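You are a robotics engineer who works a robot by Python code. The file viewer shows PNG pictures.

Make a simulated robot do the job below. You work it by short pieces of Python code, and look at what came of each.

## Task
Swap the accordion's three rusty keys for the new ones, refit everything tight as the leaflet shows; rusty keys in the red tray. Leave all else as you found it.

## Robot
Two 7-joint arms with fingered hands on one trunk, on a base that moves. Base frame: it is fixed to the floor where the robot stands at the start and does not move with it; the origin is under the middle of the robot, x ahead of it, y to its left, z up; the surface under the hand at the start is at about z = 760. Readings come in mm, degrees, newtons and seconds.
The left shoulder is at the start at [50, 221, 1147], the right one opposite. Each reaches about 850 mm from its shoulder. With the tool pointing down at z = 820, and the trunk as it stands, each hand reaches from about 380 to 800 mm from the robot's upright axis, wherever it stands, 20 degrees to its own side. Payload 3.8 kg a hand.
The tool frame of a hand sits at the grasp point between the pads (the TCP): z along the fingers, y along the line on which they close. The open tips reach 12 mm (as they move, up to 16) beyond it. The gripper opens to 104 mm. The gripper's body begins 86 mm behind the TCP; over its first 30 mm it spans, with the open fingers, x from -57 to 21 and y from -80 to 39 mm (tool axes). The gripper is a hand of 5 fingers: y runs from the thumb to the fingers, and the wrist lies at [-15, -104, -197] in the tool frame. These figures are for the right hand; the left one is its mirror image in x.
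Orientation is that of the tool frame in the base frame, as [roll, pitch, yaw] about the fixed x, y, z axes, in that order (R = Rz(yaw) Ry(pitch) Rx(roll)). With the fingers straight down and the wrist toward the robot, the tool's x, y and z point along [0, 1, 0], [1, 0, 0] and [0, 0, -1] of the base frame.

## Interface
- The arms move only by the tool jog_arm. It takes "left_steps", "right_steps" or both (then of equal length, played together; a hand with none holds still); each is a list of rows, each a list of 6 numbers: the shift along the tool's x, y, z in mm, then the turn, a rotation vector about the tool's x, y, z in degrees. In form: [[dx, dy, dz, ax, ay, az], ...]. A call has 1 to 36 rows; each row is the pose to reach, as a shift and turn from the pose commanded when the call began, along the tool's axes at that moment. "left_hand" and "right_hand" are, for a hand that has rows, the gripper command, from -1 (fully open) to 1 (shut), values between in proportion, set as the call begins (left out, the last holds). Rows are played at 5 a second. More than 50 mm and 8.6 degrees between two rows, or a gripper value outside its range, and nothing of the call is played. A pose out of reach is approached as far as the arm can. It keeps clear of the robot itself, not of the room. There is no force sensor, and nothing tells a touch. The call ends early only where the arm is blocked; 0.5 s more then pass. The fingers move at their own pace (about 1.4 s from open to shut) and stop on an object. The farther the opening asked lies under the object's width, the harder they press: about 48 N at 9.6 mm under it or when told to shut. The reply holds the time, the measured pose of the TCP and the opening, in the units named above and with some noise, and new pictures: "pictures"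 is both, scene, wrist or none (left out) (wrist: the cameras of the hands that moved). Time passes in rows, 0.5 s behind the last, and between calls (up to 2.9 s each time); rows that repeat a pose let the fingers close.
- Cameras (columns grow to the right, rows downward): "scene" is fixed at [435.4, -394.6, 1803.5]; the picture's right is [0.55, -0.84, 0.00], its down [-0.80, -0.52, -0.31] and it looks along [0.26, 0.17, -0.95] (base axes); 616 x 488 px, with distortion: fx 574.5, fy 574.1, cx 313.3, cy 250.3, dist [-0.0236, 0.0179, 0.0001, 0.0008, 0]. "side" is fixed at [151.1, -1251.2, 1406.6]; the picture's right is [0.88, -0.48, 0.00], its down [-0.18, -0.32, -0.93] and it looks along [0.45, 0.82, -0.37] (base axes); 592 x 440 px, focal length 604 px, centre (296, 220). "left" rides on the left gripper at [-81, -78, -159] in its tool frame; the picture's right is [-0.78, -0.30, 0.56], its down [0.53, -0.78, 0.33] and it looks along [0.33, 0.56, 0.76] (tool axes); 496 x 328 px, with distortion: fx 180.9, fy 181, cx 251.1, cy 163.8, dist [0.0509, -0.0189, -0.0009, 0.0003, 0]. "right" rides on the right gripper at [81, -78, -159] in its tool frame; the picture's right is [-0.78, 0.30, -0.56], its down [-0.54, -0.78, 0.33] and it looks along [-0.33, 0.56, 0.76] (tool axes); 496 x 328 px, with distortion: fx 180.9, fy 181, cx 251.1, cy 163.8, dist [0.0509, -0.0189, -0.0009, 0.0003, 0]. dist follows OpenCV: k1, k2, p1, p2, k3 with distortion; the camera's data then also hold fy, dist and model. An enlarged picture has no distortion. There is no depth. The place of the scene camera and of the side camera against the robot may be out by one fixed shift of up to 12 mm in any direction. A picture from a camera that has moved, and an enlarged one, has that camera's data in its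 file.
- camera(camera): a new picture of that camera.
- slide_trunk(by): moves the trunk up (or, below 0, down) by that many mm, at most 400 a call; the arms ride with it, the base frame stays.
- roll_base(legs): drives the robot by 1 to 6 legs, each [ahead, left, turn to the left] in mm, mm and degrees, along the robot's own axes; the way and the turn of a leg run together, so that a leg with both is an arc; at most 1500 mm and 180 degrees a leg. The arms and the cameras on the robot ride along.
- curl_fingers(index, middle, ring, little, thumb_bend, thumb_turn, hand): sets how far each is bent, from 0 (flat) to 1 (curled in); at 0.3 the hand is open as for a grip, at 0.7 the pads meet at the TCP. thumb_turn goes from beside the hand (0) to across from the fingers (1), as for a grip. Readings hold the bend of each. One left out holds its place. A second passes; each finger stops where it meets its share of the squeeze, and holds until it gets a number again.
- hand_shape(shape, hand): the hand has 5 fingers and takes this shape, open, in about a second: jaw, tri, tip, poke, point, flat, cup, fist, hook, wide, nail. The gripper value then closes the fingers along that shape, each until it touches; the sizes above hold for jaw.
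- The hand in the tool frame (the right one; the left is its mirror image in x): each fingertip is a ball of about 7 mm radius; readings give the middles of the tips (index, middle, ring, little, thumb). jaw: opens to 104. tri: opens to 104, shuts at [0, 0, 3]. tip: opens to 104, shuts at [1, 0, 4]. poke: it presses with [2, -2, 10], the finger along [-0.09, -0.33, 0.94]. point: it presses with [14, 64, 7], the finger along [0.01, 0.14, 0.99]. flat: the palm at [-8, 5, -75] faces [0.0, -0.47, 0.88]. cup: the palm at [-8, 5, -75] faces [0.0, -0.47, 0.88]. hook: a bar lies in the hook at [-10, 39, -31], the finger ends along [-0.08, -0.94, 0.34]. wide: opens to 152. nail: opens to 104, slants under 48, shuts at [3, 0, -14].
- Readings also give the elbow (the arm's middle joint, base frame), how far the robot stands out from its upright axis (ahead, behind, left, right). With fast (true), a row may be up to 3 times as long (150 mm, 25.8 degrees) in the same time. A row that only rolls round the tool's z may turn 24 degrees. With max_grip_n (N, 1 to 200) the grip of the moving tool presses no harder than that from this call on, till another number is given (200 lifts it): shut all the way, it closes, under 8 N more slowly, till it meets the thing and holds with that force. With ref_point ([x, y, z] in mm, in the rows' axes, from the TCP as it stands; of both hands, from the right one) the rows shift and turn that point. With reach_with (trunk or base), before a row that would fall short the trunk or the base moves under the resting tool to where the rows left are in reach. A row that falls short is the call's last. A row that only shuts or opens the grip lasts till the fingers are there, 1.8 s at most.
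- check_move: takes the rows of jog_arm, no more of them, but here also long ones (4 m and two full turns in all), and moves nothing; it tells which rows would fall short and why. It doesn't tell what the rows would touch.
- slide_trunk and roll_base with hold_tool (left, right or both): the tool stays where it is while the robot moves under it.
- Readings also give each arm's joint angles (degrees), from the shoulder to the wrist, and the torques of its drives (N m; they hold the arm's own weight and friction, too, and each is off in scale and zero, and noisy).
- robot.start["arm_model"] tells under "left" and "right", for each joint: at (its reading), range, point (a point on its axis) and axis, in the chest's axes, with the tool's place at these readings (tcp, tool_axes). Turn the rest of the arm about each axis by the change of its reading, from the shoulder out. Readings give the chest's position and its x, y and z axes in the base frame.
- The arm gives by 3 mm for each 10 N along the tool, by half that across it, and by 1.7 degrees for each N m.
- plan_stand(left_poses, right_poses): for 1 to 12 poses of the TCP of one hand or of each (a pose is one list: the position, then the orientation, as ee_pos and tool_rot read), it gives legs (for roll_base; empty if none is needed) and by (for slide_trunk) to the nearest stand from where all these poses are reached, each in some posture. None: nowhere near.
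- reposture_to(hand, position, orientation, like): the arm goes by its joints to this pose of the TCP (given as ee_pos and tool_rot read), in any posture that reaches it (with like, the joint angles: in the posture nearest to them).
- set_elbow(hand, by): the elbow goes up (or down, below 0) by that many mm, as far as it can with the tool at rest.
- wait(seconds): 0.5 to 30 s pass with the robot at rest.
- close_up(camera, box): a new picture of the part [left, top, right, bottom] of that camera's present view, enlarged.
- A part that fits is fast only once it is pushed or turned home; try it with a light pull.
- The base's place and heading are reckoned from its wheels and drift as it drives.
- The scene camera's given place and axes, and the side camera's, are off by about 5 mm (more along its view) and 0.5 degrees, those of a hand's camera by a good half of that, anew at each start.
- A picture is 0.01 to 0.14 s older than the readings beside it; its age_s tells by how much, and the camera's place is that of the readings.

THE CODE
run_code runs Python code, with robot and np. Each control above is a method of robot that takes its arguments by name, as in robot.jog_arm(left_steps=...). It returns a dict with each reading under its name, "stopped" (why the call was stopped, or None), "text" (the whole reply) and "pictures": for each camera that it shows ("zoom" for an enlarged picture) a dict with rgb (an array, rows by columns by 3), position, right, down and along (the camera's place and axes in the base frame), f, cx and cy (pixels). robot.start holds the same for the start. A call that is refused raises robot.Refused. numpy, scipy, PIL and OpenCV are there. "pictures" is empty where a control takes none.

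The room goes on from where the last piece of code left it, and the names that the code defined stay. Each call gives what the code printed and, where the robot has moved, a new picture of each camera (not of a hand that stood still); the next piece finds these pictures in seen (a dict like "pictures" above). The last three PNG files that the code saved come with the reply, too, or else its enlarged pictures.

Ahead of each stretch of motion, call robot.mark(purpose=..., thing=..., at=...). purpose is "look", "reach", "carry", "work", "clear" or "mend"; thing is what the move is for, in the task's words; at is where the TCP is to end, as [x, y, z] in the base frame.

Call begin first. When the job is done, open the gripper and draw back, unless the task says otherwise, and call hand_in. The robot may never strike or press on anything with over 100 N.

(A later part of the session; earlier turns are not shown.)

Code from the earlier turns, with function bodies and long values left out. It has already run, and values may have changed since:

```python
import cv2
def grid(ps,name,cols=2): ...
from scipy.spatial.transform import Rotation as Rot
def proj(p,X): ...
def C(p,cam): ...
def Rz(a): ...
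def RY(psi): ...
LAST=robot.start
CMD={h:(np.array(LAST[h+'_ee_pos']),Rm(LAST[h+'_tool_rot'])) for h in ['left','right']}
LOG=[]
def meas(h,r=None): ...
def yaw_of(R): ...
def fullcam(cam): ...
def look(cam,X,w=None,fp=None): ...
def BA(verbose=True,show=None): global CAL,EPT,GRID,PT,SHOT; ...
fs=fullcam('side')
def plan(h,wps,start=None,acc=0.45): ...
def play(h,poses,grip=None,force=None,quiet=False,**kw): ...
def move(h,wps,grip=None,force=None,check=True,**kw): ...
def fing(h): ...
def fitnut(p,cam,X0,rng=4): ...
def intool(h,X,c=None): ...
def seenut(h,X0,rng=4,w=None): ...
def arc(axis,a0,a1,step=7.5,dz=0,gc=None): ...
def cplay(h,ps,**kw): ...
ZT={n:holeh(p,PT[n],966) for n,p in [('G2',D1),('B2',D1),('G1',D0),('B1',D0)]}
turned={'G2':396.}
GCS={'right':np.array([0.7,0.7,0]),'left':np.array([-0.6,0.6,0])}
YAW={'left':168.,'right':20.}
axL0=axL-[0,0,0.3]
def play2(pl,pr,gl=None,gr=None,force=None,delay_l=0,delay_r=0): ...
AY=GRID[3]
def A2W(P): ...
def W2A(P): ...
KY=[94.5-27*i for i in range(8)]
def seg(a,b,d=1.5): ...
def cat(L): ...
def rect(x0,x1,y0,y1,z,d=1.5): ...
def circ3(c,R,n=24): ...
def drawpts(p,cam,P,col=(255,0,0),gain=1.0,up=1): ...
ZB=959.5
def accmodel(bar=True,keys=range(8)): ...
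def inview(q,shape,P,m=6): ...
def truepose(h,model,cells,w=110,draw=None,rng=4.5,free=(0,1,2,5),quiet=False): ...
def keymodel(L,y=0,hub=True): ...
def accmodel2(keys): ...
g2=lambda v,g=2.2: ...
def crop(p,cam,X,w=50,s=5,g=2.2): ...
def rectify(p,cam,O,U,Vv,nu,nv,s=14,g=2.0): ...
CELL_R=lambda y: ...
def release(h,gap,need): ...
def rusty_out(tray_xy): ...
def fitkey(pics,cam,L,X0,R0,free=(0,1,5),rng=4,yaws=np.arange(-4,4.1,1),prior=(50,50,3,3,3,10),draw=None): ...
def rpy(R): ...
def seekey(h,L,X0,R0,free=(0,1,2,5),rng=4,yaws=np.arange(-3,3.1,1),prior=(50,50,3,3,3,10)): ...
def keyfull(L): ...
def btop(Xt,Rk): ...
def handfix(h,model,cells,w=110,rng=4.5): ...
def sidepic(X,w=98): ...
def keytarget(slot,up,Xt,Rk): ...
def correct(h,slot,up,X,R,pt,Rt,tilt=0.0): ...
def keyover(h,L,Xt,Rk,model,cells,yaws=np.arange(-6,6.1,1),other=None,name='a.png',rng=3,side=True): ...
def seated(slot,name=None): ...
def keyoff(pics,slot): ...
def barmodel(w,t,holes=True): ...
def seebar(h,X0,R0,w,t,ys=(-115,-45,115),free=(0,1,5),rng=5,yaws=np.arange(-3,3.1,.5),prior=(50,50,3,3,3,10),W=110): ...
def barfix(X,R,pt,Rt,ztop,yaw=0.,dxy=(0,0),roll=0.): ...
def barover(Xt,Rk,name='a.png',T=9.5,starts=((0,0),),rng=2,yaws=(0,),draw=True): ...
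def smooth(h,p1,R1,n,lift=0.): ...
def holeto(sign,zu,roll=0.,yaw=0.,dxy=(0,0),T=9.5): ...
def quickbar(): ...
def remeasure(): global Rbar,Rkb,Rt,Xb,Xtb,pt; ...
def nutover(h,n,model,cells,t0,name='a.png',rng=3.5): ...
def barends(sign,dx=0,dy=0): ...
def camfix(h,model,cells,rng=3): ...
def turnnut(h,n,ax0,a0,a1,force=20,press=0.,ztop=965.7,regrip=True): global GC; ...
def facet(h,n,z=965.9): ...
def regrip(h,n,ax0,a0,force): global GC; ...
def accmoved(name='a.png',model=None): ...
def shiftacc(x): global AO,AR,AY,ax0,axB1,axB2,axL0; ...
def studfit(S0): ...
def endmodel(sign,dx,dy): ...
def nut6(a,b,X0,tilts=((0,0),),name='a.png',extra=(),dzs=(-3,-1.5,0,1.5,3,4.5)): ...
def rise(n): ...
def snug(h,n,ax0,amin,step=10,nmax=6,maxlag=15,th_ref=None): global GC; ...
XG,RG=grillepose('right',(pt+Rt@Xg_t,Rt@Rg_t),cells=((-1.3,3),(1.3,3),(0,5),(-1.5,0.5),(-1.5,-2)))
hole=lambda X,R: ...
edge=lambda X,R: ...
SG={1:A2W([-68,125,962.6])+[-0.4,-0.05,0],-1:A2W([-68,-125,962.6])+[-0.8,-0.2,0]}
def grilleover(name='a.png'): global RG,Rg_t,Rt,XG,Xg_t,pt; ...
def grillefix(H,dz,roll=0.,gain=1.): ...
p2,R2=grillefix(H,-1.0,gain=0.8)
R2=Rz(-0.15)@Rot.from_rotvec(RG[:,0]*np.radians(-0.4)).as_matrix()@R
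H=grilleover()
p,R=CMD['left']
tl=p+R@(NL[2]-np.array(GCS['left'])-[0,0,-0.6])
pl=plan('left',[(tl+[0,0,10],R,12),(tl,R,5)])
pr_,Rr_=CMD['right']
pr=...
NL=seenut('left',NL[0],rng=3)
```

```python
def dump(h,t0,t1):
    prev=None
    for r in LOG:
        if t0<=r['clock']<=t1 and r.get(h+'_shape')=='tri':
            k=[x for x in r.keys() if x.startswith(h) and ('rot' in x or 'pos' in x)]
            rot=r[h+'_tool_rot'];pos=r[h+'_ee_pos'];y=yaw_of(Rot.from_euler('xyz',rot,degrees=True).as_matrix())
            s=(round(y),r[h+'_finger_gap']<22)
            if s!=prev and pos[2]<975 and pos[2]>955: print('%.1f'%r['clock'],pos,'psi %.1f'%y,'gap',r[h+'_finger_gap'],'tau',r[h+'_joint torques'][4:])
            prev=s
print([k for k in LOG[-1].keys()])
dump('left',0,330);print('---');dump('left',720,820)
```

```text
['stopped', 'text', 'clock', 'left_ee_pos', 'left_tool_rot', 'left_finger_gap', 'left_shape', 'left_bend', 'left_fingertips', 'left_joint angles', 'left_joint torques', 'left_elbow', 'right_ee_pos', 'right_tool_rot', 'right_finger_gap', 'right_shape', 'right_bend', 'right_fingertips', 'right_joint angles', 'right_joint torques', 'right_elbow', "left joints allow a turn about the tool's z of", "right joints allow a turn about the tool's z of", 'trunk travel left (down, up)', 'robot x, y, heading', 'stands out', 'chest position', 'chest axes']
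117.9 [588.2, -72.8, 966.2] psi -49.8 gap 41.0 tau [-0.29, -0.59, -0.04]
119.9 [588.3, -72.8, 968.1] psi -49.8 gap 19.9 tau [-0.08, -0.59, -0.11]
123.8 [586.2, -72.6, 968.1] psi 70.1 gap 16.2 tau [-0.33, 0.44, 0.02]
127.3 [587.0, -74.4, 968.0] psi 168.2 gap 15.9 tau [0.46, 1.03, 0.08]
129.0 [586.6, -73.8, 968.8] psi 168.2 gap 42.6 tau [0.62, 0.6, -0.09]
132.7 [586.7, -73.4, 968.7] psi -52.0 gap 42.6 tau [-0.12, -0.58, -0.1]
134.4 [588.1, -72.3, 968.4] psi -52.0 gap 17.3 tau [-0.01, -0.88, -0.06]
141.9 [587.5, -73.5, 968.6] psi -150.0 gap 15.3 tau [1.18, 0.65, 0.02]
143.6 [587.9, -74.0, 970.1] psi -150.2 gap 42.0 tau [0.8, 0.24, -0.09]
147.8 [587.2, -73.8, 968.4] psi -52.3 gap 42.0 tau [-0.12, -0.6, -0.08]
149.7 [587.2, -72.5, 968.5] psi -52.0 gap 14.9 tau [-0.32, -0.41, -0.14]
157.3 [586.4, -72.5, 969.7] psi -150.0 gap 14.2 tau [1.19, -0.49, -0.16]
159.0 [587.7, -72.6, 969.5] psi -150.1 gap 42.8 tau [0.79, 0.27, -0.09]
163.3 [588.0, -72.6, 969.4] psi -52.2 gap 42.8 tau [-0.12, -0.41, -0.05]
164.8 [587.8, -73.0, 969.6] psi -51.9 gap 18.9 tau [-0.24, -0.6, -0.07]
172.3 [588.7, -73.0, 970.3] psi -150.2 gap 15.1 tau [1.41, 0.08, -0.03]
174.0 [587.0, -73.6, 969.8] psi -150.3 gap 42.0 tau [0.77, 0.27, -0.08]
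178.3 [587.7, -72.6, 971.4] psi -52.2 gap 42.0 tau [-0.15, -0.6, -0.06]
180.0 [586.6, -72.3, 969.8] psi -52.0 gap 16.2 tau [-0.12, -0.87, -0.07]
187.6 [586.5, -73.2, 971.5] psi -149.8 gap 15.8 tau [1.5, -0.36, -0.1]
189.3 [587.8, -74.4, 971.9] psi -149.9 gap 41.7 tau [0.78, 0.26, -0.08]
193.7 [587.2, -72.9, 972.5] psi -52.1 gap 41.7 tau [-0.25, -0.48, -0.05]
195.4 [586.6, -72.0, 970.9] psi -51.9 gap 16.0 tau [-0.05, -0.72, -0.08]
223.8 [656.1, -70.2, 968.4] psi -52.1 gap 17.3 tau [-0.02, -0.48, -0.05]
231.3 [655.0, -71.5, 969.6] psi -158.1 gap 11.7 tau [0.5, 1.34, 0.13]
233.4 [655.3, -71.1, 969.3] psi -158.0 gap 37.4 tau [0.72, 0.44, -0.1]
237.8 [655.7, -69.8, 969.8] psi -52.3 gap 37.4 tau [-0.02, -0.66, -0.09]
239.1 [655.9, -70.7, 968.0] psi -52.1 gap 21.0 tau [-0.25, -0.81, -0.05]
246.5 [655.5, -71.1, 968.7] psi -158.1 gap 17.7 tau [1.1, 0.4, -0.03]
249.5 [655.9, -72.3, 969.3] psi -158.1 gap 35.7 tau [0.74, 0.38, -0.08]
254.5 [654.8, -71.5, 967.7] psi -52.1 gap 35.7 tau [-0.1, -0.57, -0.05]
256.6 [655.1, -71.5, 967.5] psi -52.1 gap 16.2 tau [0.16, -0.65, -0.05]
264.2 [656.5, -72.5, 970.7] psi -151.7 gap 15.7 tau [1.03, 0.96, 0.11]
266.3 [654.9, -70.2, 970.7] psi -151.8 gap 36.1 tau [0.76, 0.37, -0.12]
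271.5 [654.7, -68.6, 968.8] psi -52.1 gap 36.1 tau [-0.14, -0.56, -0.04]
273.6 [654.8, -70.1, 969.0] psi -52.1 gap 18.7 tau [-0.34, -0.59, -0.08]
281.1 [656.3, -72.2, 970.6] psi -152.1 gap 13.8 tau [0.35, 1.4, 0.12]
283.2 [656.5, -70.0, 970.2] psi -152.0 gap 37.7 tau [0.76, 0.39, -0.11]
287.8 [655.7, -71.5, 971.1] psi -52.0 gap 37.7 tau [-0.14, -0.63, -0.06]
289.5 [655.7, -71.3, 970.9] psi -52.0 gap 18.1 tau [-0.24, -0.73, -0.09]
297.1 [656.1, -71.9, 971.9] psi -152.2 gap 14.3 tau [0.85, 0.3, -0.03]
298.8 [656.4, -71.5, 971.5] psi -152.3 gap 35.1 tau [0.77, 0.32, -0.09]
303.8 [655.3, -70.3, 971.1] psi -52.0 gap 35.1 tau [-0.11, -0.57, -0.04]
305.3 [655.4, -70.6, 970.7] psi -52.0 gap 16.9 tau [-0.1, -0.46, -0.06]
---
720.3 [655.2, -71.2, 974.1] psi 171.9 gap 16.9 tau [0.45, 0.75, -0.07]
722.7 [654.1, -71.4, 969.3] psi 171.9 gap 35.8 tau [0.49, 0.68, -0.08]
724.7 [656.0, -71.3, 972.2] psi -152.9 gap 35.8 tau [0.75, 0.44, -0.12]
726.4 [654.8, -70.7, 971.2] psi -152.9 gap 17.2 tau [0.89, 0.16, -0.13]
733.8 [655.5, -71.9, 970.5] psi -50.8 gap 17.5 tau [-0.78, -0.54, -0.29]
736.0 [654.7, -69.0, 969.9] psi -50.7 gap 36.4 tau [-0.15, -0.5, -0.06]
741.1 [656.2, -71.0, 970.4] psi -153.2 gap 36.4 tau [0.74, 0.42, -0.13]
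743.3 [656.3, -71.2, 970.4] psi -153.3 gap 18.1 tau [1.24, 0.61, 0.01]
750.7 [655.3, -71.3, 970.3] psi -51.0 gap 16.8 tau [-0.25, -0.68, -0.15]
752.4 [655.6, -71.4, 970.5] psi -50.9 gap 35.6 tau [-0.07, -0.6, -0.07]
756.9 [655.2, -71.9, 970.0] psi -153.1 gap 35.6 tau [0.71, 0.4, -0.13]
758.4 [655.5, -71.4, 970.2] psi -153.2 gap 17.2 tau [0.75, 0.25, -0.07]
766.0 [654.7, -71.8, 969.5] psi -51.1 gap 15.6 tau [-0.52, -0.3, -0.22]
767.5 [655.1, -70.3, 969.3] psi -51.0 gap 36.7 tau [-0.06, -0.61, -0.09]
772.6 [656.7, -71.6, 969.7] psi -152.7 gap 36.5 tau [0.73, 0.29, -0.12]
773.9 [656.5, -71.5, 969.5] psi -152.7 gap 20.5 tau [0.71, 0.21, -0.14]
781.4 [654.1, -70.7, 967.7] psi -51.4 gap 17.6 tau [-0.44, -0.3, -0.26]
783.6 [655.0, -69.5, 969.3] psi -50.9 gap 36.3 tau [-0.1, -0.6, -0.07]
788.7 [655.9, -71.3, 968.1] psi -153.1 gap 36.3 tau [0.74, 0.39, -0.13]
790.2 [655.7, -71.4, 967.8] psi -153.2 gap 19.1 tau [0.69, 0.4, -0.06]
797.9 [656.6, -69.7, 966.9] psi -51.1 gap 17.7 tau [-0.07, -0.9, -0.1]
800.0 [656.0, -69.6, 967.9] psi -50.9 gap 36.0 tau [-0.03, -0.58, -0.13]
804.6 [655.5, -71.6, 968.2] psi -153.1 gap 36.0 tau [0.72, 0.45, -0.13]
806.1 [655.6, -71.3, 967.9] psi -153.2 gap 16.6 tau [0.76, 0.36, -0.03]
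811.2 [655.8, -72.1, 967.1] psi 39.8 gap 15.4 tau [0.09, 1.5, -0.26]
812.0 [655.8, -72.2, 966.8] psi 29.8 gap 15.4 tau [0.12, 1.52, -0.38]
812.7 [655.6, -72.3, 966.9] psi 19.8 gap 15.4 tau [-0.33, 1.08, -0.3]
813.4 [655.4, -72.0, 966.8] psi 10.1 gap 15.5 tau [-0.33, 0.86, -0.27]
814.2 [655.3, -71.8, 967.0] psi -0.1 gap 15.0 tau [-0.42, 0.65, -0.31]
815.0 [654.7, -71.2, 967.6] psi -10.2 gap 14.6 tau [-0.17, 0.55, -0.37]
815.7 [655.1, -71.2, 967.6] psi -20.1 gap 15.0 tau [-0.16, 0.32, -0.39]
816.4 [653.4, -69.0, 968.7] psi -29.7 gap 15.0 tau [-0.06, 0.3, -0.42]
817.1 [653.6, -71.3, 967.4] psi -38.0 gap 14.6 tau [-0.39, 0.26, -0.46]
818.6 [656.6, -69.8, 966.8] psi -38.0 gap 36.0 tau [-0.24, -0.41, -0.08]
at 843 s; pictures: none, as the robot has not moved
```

```python
play('left',[CMD['left']],grip=1.0,force=12,quiet=True);fing('left')
p,R=CMD['left'];pT=axL0+[0,0,13.5]-R@np.array([-0.6,0.2,0])
robot.mark(purpose='carry',thing='grille nut (left)',at=list(pT))
move('left',[(p+[0,2,25],R,16),(np.array([650,72,965.]),R,42),(pT+[18,45,26],R,42),(pT+[0,0,12],R,20),(pT,R,8)])
S=SG[1].copy()
Gc=W2A(XG)*[1,1,0]+[0,0,951.9];gy=rpy(RG)[2]-AY
def gmodel(sign):
    L=[seg([-45.5,sign*137.5,0],[45.5,sign*137.5,0],.8)]+[seg([s,sign*137.5,0],[s,sign*70,0],1.2) for s in(-45.5,45.5)]
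    P,Tn=cat(L);return Gc+P@Rz(gy).T,Tn@Rz(gy).T
def nuttop(xy,z=965.9):
    return cat([circ3([*xy,z],12.5,48),circ3([*xy,z],3.4,20)])
MG1=cat([gmodel(1),nuttop((0,125))]+[circ3([32,KY[i],ZB-1],7.3,30) for i in range(3)]+[endmodel(1,0.8,-0.3)])
CG1=[[-68,130,952],[-5,120,955]]
pt,Rt,lf,pics=camfix('left',MG1,CG1)
X0=pt+Rt@[-0.6,0.2,-2];a=lf(X0,w=60);b=sidepic(X0,w=98)
Xn,Rn,foot=nut6(a,b,X0,extra=[drawpts(q,'id',A2W(MG1[0]),gain=1.1,up=1.4) for q in pics]);print('in tool',Rt.T@(Xn-pt))
```

```text
left tri tips [[-8.3, 16.5, 4.8], [8.9, 13.6, 3.9], [25.2, -7.1, -61.1], [36.5, -8.1, -66.5], [0.0, -17.1, 3.6]] bend [0.62, 0.65, 0.98, 1.0, 0.63, 1.0] elbow [517.1, 193.8, 1100.4] q [88.2, 14.5, -111.5, 49.9, -64.6, 100.0, 25.3] tau [16.59, -0.53, 5.02, -1.56, 0.39, 0.77, -0.07]
left pos [587.7 -72.7 982. ] yaw 172.10 err [ 2.99  0.28 -1.52] [-0.01 -0.1   0.1 ] gap 15.6 stopped None t 848.2
camera fix [-1.01  1.25  0.97  0.    0.    0.12] score 0.38 TCP [588.54 -72.83 979.11] true-cmd [ 3.84  0.15 -4.41]
nut top [587.94 -71.51 979.39] axis [-0.01  0.02  1.  ] tilt 1.0 | top off stud [0.16 0.65] foot off stud [0.25 0.43 2.8 ] score 0.63
in tool [-1.22  0.78 -0.28]
at 848 s; pictures: scene, left, side, a.png
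```

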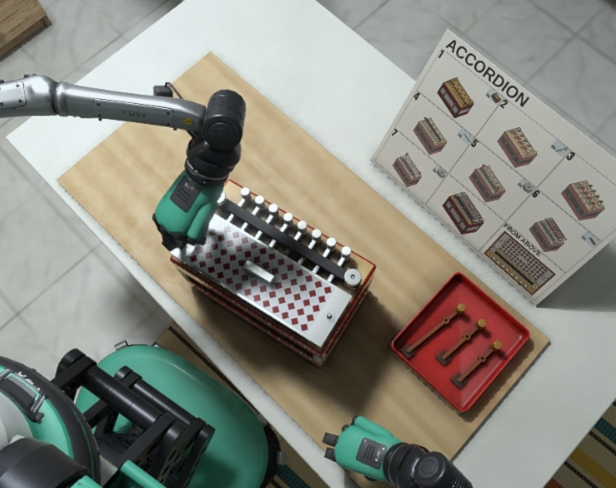

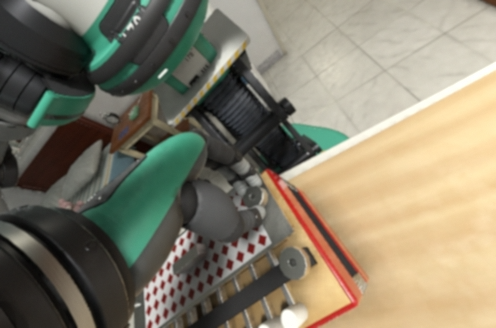

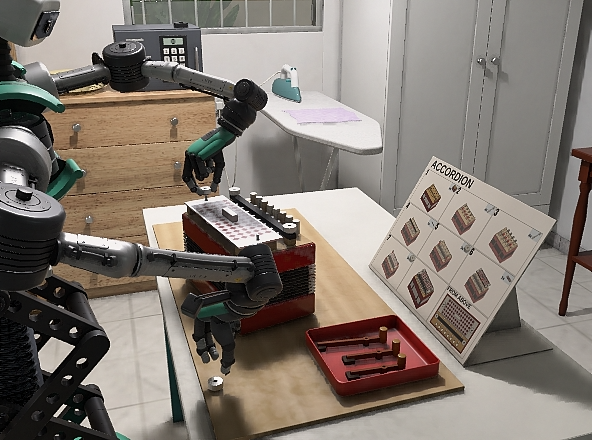

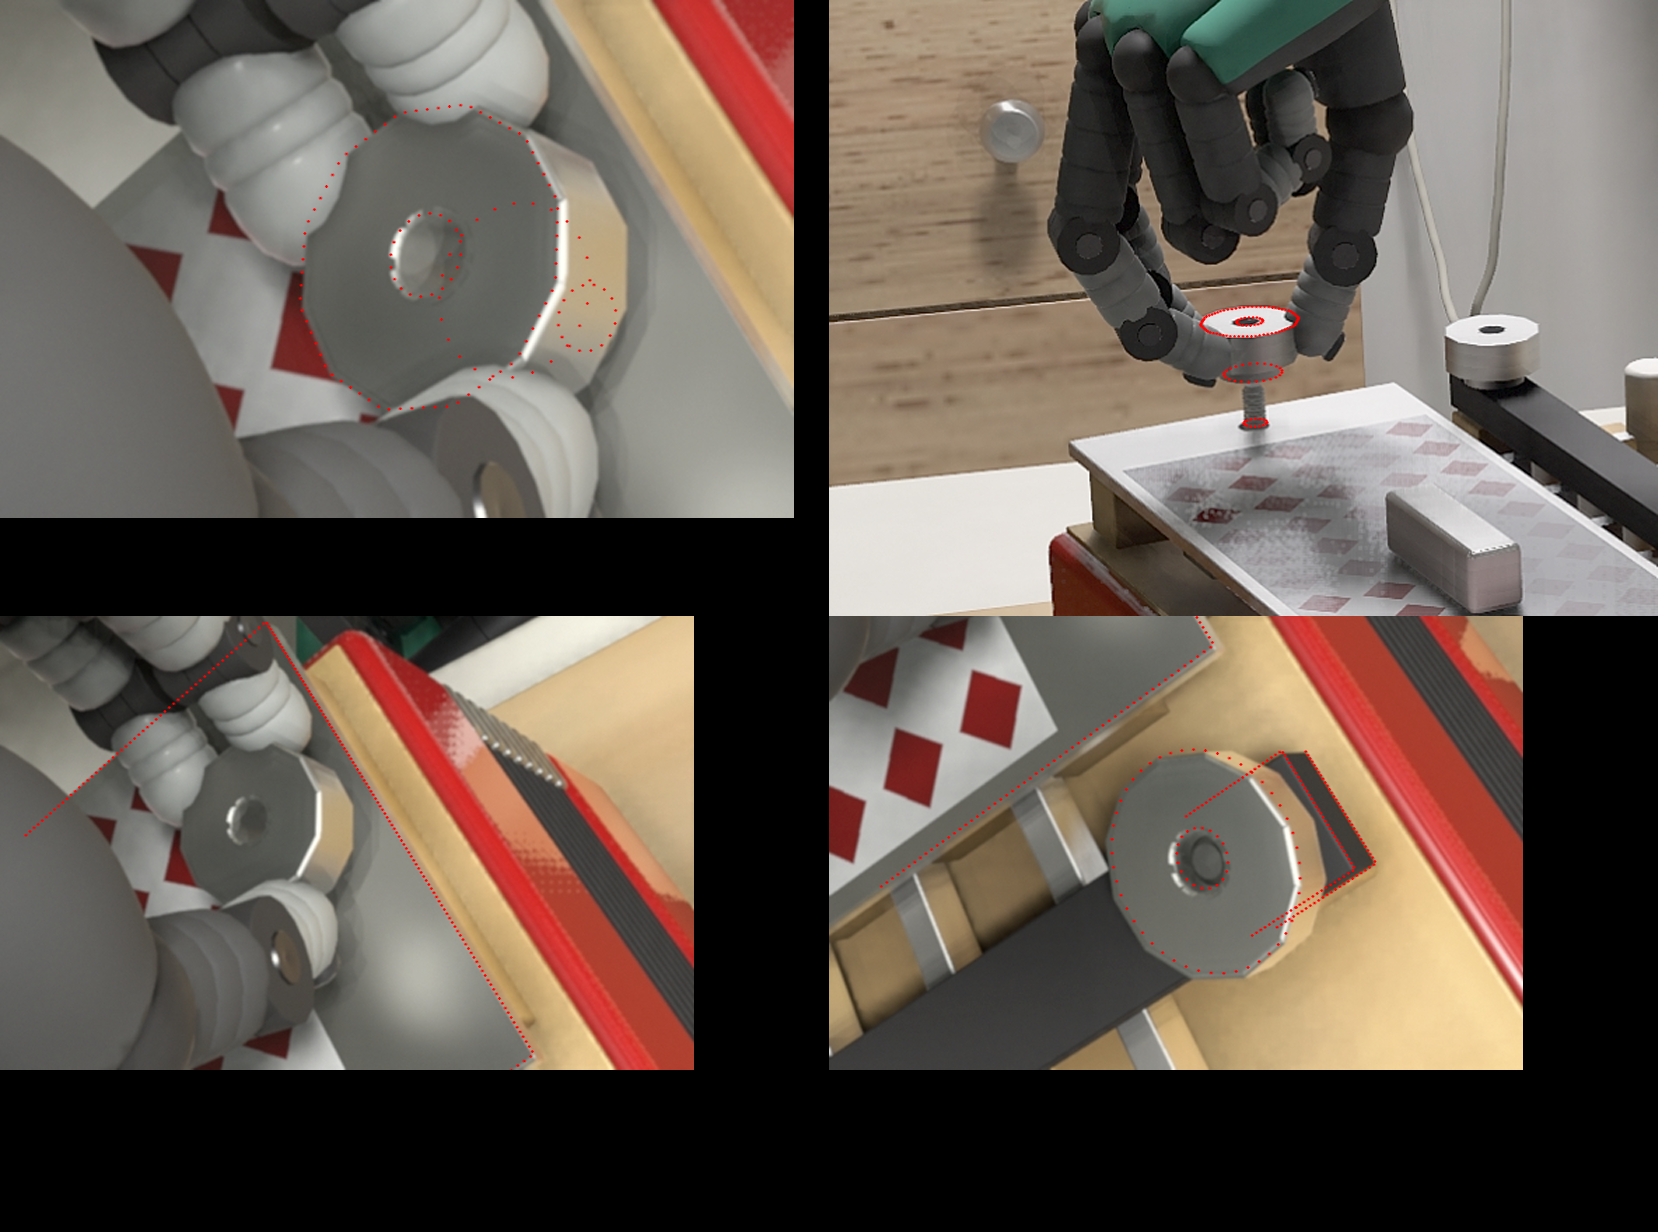

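```python
p,R=CMD['left']
robot.mark(purpose='work',thing='grille nut (left)',at=list(axL0))
move('left',[(p+[-0.2,-0.35,-2],R,2),(p+[-0.2,-0.35,-5.8],R,1.6)])
tn=Rt.T@(Xn-pt)
pt,Rt,lf,pics=camfix('left',MG1,CG1)
X0=pt+Rt@tn;a=lf(X0,w=60);b=sidepic(X0,w=98)
Xn,Rn,foot=nut6(a,b,X0,dzs=(-1.5,0,1.5,3),tilts=((0,0),));print('in tool',Rt.T@(Xn-pt))
```

```text
left pos [587.4 -73.3 974.5] yaw 172.10 err [ 2.89  0.03 -3.22] [-0.01 -0.1   0.1 ] gap 15.6 stopped None t 849.5
camera fix [0.26 0.39 0.47 0.   0.   0.1 ] score 0.38 TCP [588.31 -73.85 973.13] true-cmd [ 3.81 -0.52 -4.59]
nut top [587.74 -72.54 973.31] axis [0. 0. 1.] tilt 0.3 | top off stud [-0.04 -0.38] foot off stud [-0.06 -0.45 -3.29] score 0.65
in tool [-1.21  0.74 -0.18]
at 850 s; pictures: scene, left, side, a.png
```

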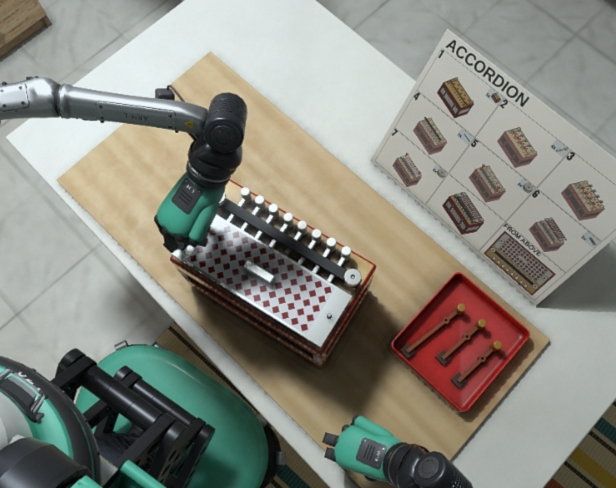

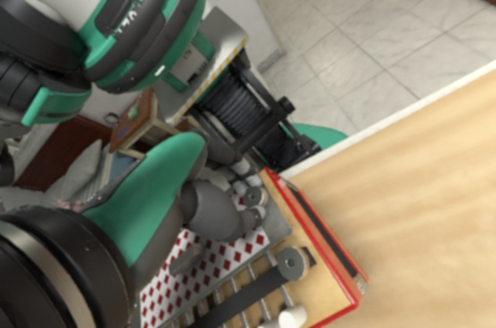

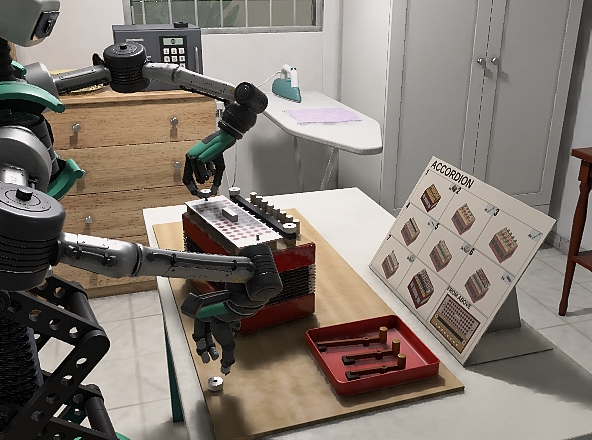

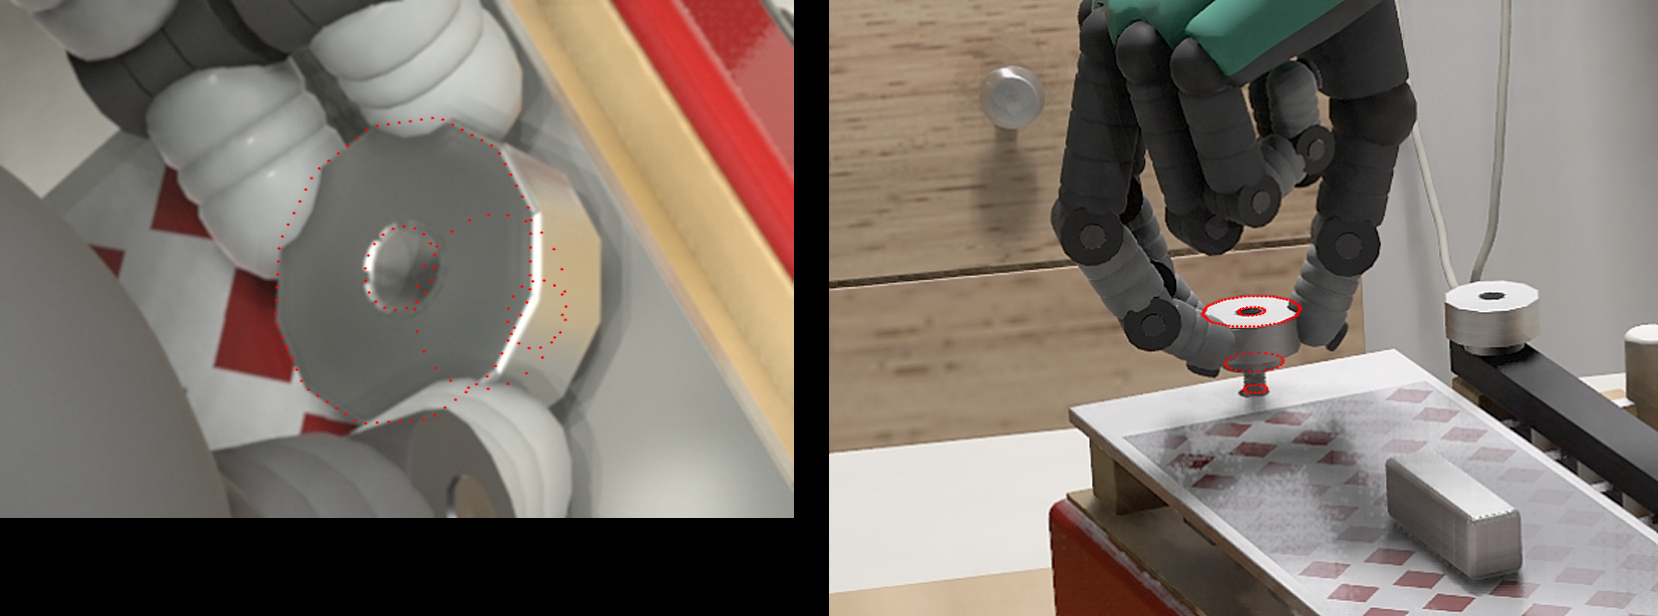

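```python
p,R=CMD['left']
move('left',[(np.r_[(axL0-R@np.array(GCS['left']))[:2],p[2]-3.8],R,2)])
YAW['left']=172;turned['G1']=1440;print('rise',rise('G1'),CMD['left'][0],axL0)
GC=GCS['left'];th0=facet('left','G1',969.7)[0]
ps=arc(axL0+[0,0,4.0],172,-51,step=7.6,dz=-223/360);ps=[(q-[0,0,1.0*min(1,(k+1)/2)*min(1,(len(ps)-1-k)/12)],r) for k,(q,r) in enumerate(ps)]
cplay('left',ps,quiet=True,force=16);YAW['left']=-51;turned['G1']-=223
print('facets',th0,facet('left','G1',969)[0],'rise',rise('G1'))
out=[]
for k in range(2):
    o=turnnut('left','G1',axL0,207,-51,force=16);print('   after: rise',rise('G1'));out+=[o[0],o[2]]
grid(out,'a.png',2)
```

```text
left pos [587.2 -73.8 971.8] yaw 172.10 err [ 2.1  -0.76 -2.12] [0.  0.  0.1] gap 15.5 stopped None t 850.2
rise 3.95 [585.1  -73.04 973.92] [584.59 -72.36 970.02]
facets 13.92446430683713 2.63630838906003 rise 3.36
nut [587.81 -71.76 969.08] facet 4.8 score 0.36 in tool [-0.03  0.79 -0.89]
nut [589.1  -70.63 969.08] facet 4.1 score 0.48 in tool [-0.6   0.85 -0.31]
   before: rise 3.35 expected 3.38
nut [586.73 -71.17 968.36] facet 18.8 score 0.32 in tool [-0.64  0.37 -0.81]
G1 turned 959 facet lag 2.7 gap 18.3 t 871.8
   after: rise 2.63
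nut [587.17 -72.4  968.36] facet 17.3 score 0.35 in tool [-0.56 -0.38 -0.1 ]
nut [588.62 -70.74 968.36] facet 17.8 score 0.46 in tool [-0.23  0.29 -0.21]
   before: rise 2.64 expected 2.66
nut [586.11 -70.27 967.65] facet 4.7 score 0.35 in tool [ 0.18  0.05 -0.95]
G1 turned 701 facet lag 5.0 gap 17.2 t 886.5
   after: rise 1.97
at 887 s; pictures: scene, left, side, a.png
```

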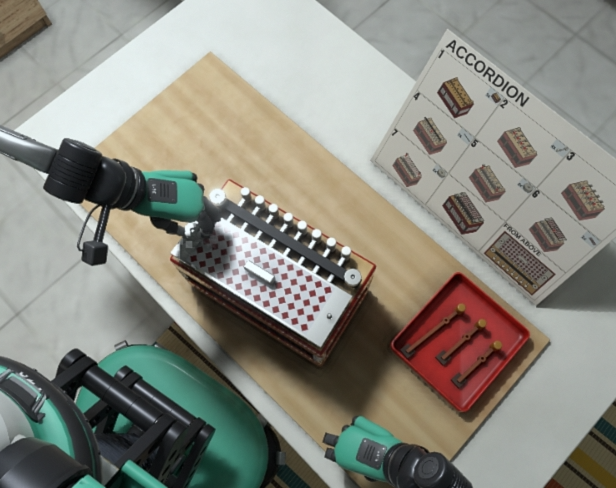

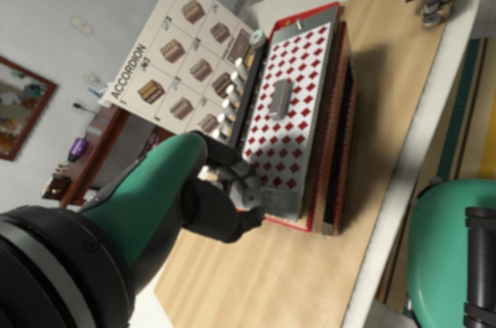

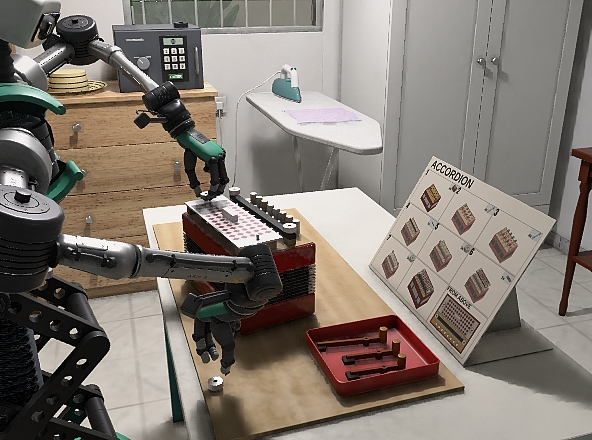

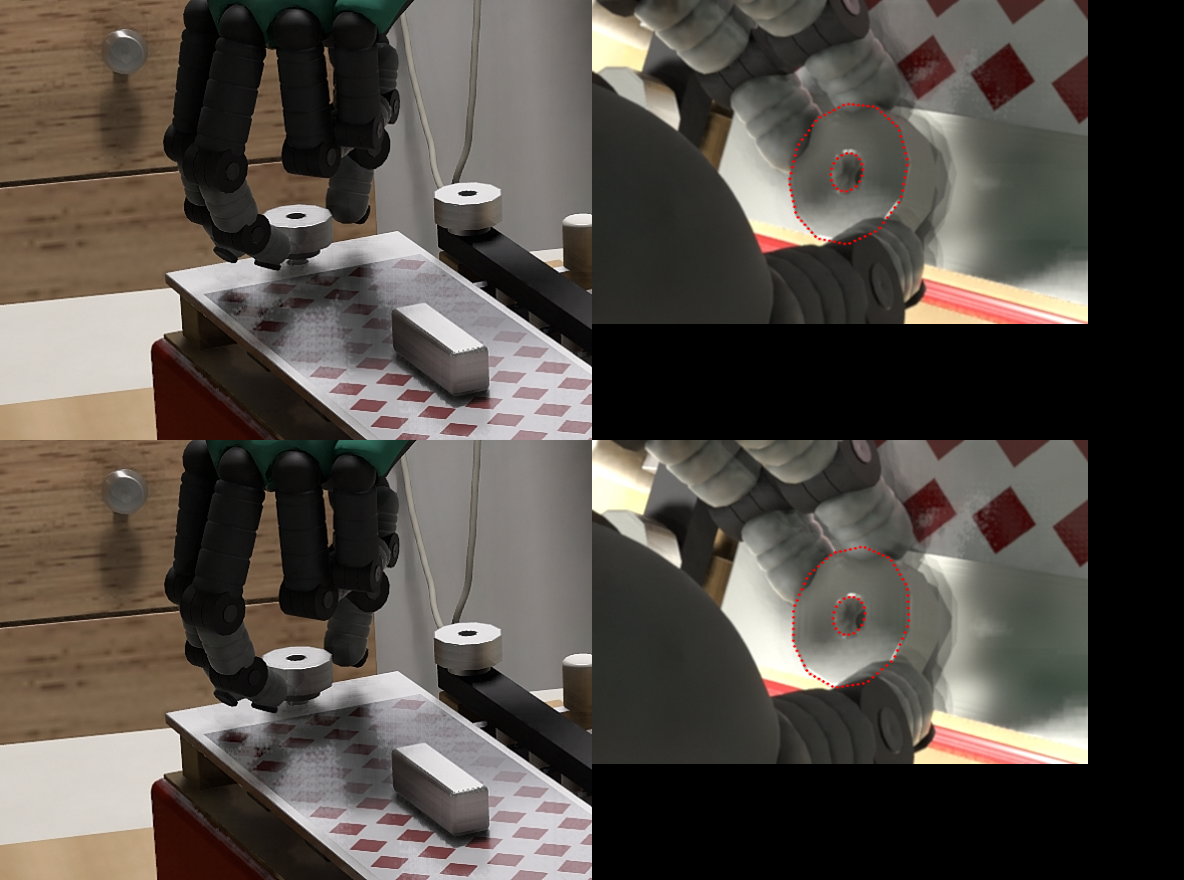

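```python
for k in range(2):
    o=turnnut('left','G1',axL0,207,-51,force=16);print('   after: rise',rise('G1'))
o=turnnut('left','G1',axL0,207,-20,force=16);print('   after: rise',rise('G1'),LAST['left_joint torques'][4:])
b=regrip('left','G1',axL0,40,20)
ims=snug('left','G1',axL0,-51,step=10,nmax=8,maxlag=19)
grid(ims,'a.png',4)
```

```text
nut [587.68 -69.94 967.65] facet 29.8 score 0.34 in tool [0.34 1.9  0.82]
nut [589.03 -71.36 967.65] facet 29.5 score 0.46 in tool [ 0.41  0.4  -0.36]
   before: rise 1.9 expected 1.95
nut [587.13 -70.48 966.93] facet 21.1 score 0.30 in tool [-1.26  0.1  -0.52]
G1 turned 443 facet lag 9.6 gap 15.6 t 902.0
   after: rise 1.23
nut [587.22 -70.05 966.93] facet 18.3 score 0.35 in tool [-0.35  0.26 -0.05]
nut [588.39 -70.14 966.93] facet 19.5 score 0.44 in tool [ 0.    0.14 -0.04]
   before: rise 1.23 expected 1.23
nut [586.54 -71.11 966.21] facet 3.5 score 0.31 in tool [ 0.07  0.69 -0.32]
G1 turned 185 facet lag 2.0 gap 15.5 t 917.3
   after: rise 0.48
nut [586.56 -71.8  966.21] facet 29.1 score 0.33 in tool [-0.71  0.88 -0.54]
nut [587.62 -71.51 966.21] facet 29.0 score 0.43 in tool [0.69 1.28 0.56]
   before: rise 0.52 expected 0.51
nut [586.84 -72.91 965.7 ] facet 2.5 score 0.32 in tool [-0.07 -0.09 -0.64]
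G1 turned -42 facet lag -9.5 gap 16.5 t 931.6
   after: rise -0.12 [-0.37, 0.45, -0.17]
let go: facet 15.4
open: facet 17.8 in tool [-0.34  0.34 -1.58] rise -0.05
start: facet 13.4 in tool [-0.24  0.38 -1.91] tau [-0.41, 0.75, -0.06]
psi 30 followed -7.2 lag 17.2 facet 20.6 score 0.55 in tool [-0.79  0.71] yaw err 0.20 tau [-0.56, 0.54, -0.05] thumb [ -2.  -15.9   3.2] rise -0.12
psi 20 followed 17.9 lag 9.3 facet 2.7 score 0.53 in tool [0.14 1.49] yaw err 0.10 tau [-0.75, 0.42, -0.13] thumb [ -1.4 -16.4   3. ] rise -0.14
psi 10 followed 10.0 lag 9.4 facet 22.8 score 0.56 in tool [0.27 1.72] yaw err -0.00 tau [-0.9, 0.41, -0.18] thumb [ -1.4 -16.4   3. ] rise -0.14
psi 0 followed 10.1 lag 9.3 facet 12.7 score 0.47 in tool [0.08 1.43] yaw err -0.00 tau [-0.89, 0.33, -0.14] thumb [ -1.4 -16.4   3. ] rise -0.2
psi -10 followed 5.8 lag 13.5 facet 6.9 score 0.36 in tool [-0.55  1.14] yaw err 0.60 tau [-1.1, -0.24, -0.18] thumb [ -1.4 -16.4   3. ] rise -0.19
psi -20 followed 18.9 lag 4.6 facet 18.0 score 0.28 in tool [-2.09  1.64] yaw err 0.10 tau [-1.05, -0.39, -0.28] thumb [ -1.4 -16.4   3. ] rise -0.2
at 942 s; pictures: scene, left, side, a.png
```

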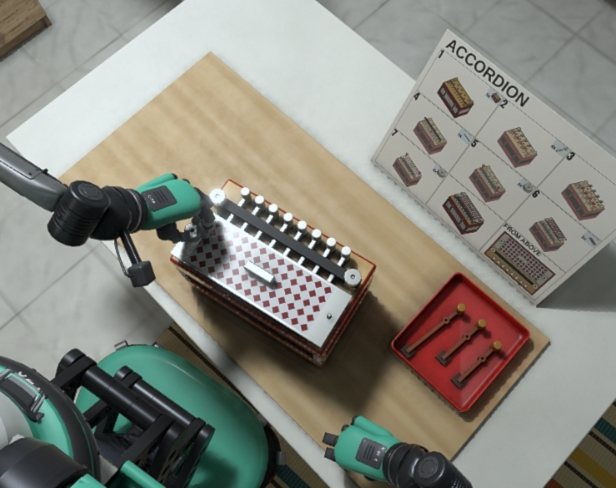

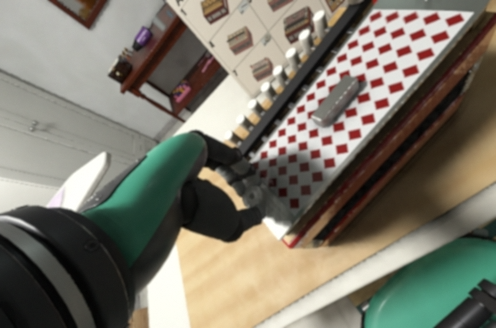

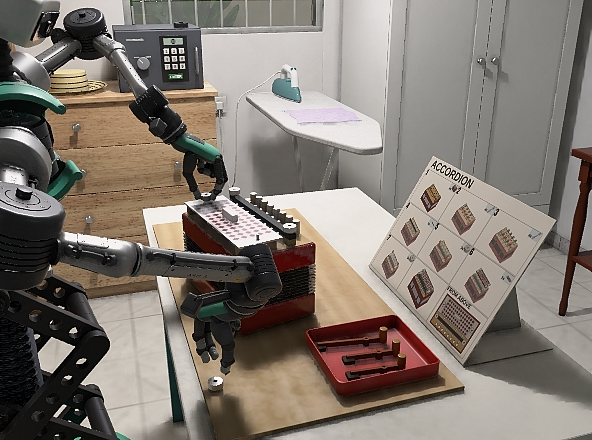

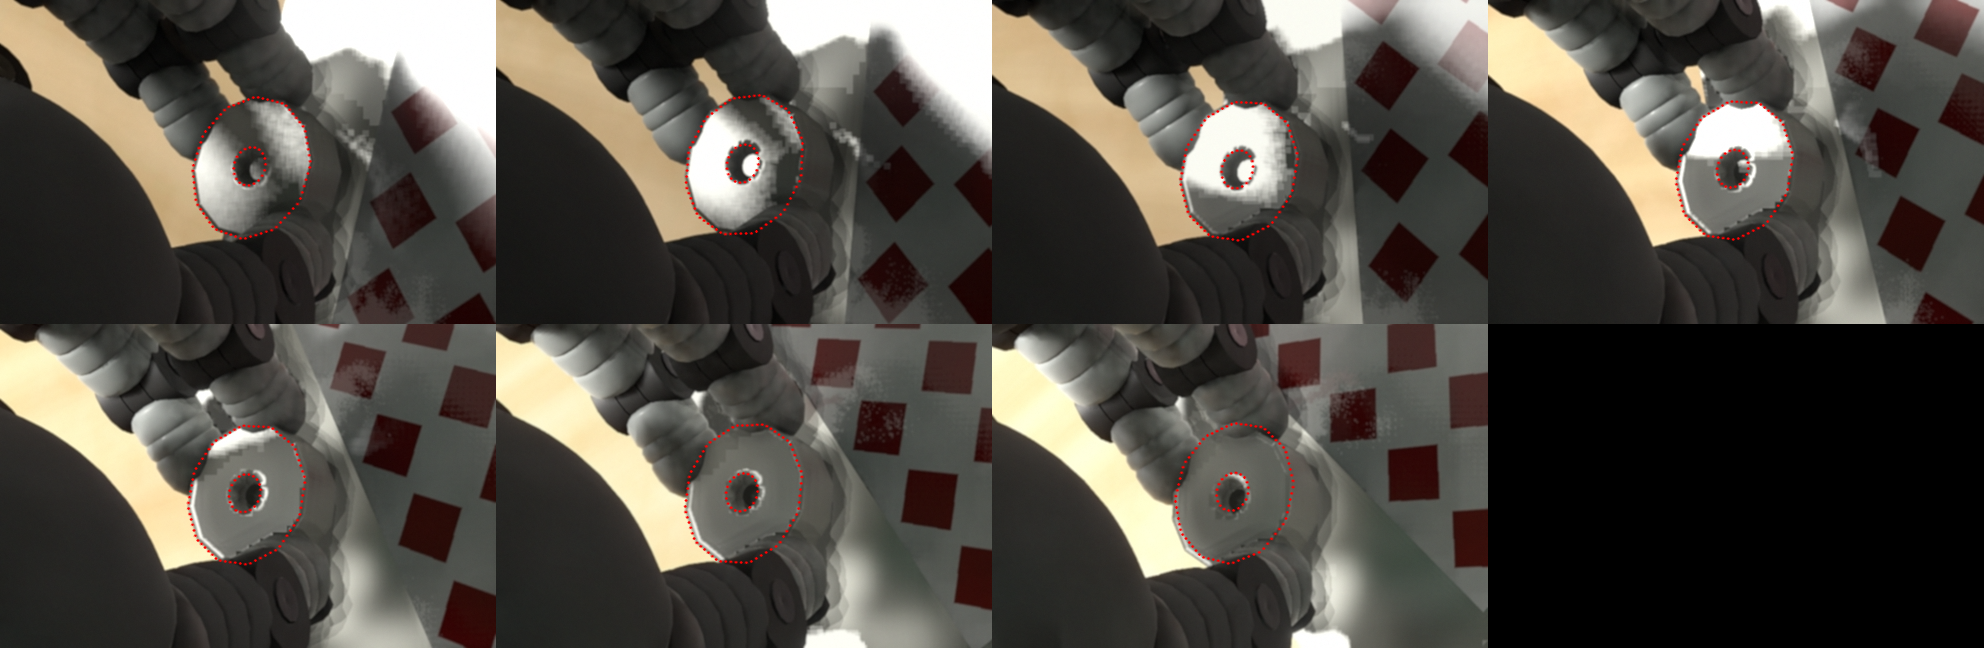

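```python
from scipy.ndimage import map_coordinates,gaussian_filter1d
def sidefacet(n,show_=False):
    S0=np.r_[PT[n][:2],ZT[n]-0.1];b=look('side',S0,fp=fs,w=98);q=C(b,'side');g=b['rgb'].astype(float).mean(2)
    # centre from the dark hole
    u=proj(q,S0);x0,y0=int(u[0])-16,int(u[1])-12;w=g[y0:y0+24,x0:x0+33];thr=(np.median(w)+w.min())/2;yy,xx=np.nonzero(w<thr);cu=np.array([xx.mean()+x0,yy.mean()+y0])
    d=S0-q['position'];phi=np.degrees(np.arctan2(-d[1],-d[0]));an=np.arange(-70,70.1,.5);prof=0
    for dz in np.arange(2,8.1,.5):
        P=S0+np.c_[12.5*np.cos(np.radians(phi+an)),12.5*np.sin(np.radians(phi+an)),np.full(len(an),-dz)];U=proj(q,P)+cu-u
        prof=prof+np.log(8+map_coordinates(g,[U[:,1],U[:,0]],order=1))/13
    e=np.abs(gaussian_filter1d(prof,2,order=1));e=np.minimum(e,np.percentile(e,95))
    z=(e*np.exp(1j*np.radians(12*(phi+an)))*np.cos(np.radians(an))).sum()
    th=np.degrees(np.angle(z))/12%30
    if show_:
        P=np.concatenate([S0+np.c_[12.7*np.cos(np.radians(th+30*np.arange(12))),12.7*np.sin(np.radians(th+30*np.arange(12))),np.full(12,-dz)] for dz in(0,10.5)])
        im=np.clip(255*(b['rgb']/255.)**(1/1.5),0,255).astype(np.uint8)[int(cu[1])-50:int(cu[1])+80,int(cu[0])-80:int(cu[0])+80];im=cv2.resize(im,None,fx=4,fy=4,interpolation=cv2.INTER_CUBIC)
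        for U in proj(q,P)+cu-u: cv2.circle(im,(int((U[0]-int(cu[0])+80.5)*4),int((U[1]-int(cu[1])+50.5)*4)),2,(255,0,0),-1)
        return th,abs(z)/(e*np.cos(np.radians(an))).sum(),im
    return th,abs(z)/(e*np.cos(np.radians(an))).sum()
r=[sidefacet(n,True) for n in('G1','B1','B2')];print([x[:2] for x in r]);grid([x[2] for x in r],'a.png',3)
```

```text
[(np.float64(10.889211722903639), np.float64(0.12324524179310677)), (np.float64(12.928411038908115), np.float64(0.14129280272337458)), (np.float64(1.9824817434872877), np.float64(0.12012534676947985))]
at 942 s; pictures: a.png
```

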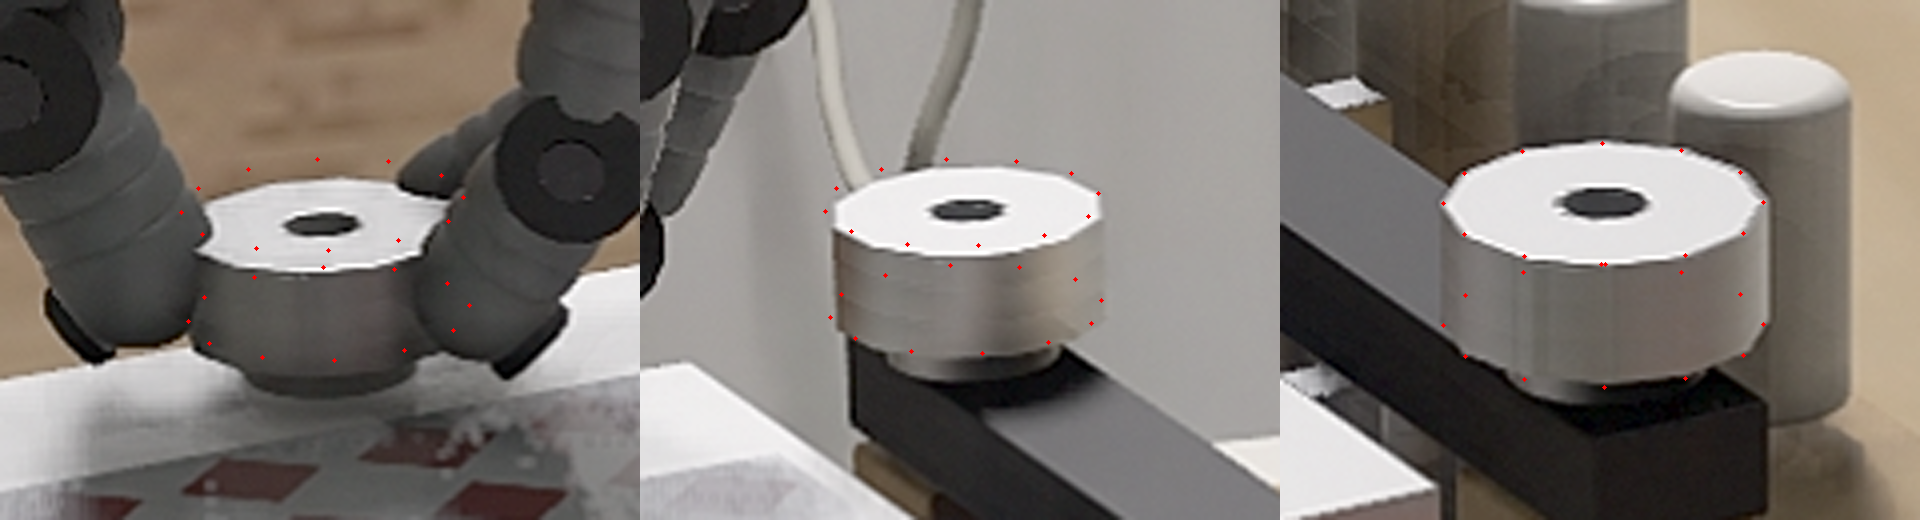

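```python
def facet2(h,n):
    """polygon phase from the outline's radius in hand and side pictures"""
    out=[];c=fullcam(h);X0=np.r_[PT[n][:2]-[1,0],965.9];a=look(h,X0,fp=c,w=83);X,th,s,im=fitnut(a,h,X0,4)
    b=look('side',PT[n],fp=fs);Xs,ths,ss,ims_=fitnut(b,'side',np.r_[PT[n][:2],ZT[n]-.1],1.5)
    return th,s,ths,ss,intool(h,X,c),im,ims_
def step(h,n,ax0,da,force=None,gc=None):
    global GC
    GC=GCS[h] if gc is None else np.array(gc);a0=YAW[h];a1=a0-da
    cplay(h,[(ax0-RY(a)@GC,RY(a)) for a in np.linspace(a0,a1,3)[1:]],quiet=True,force=force);YAW[h]=a1
    return report(h,n)
def report(h,n):
    th,s,ths,ss,t,im,im2=facet2(h,n);T_=np.array(LAST[h+'_fingertips'])
    print('psi %.0f'%YAW[h],'facet hand %.1f (%.2f) side %.1f (%.2f)'%(th,s,ths,ss),'in tool',t[:2],'yaw err %.2f'%(((yaw_of(meas(h)[1])-YAW[h]+180)%360)-180),'tau',LAST[h+'_joint torques'][4:],'tips x',T_[[0,1,4],0],'rise',rise(n),'gap',LAST[h+'_finger_gap'])
    return t,im
t,im=report('left','G1');ims=[im]
for k in range(2):
    t,im=step('left','G1',axL0,8);ims.append(im)
    if abs(t[0]-GCS['left'][0])>2.6 or LAST['left_joint torques'][6]<-0.45: break
grid(ims,'a.png',3)
```

```text
psi -20 facet hand 0.1 (0.30) side 23.3 (0.78) in tool [-0.92  1.21] yaw err 0.10 tau [-1.05, -0.39, -0.28] tips x [-9.1 10.3 -1.4] rise -0.2 gap 15.9
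psi -28 facet hand 17.8 (0.28) side 2.8 (0.74) in tool [-0.39  1.23] yaw err 0.40 tau [-0.88, -0.55, -0.26] tips x [-9.1 10.  -1.4] rise -0.21 gap 15.9
psi -36 facet hand 27.0 (0.32) side 18.0 (0.71) in tool [0.72 0.19] yaw err 0.60 tau [-0.98, 0.11, -0.48] tips x [-8.4  8.8 -1.2] rise -0.21 gap 16.3
at 944 s; pictures: scene, left, side, a.png
```

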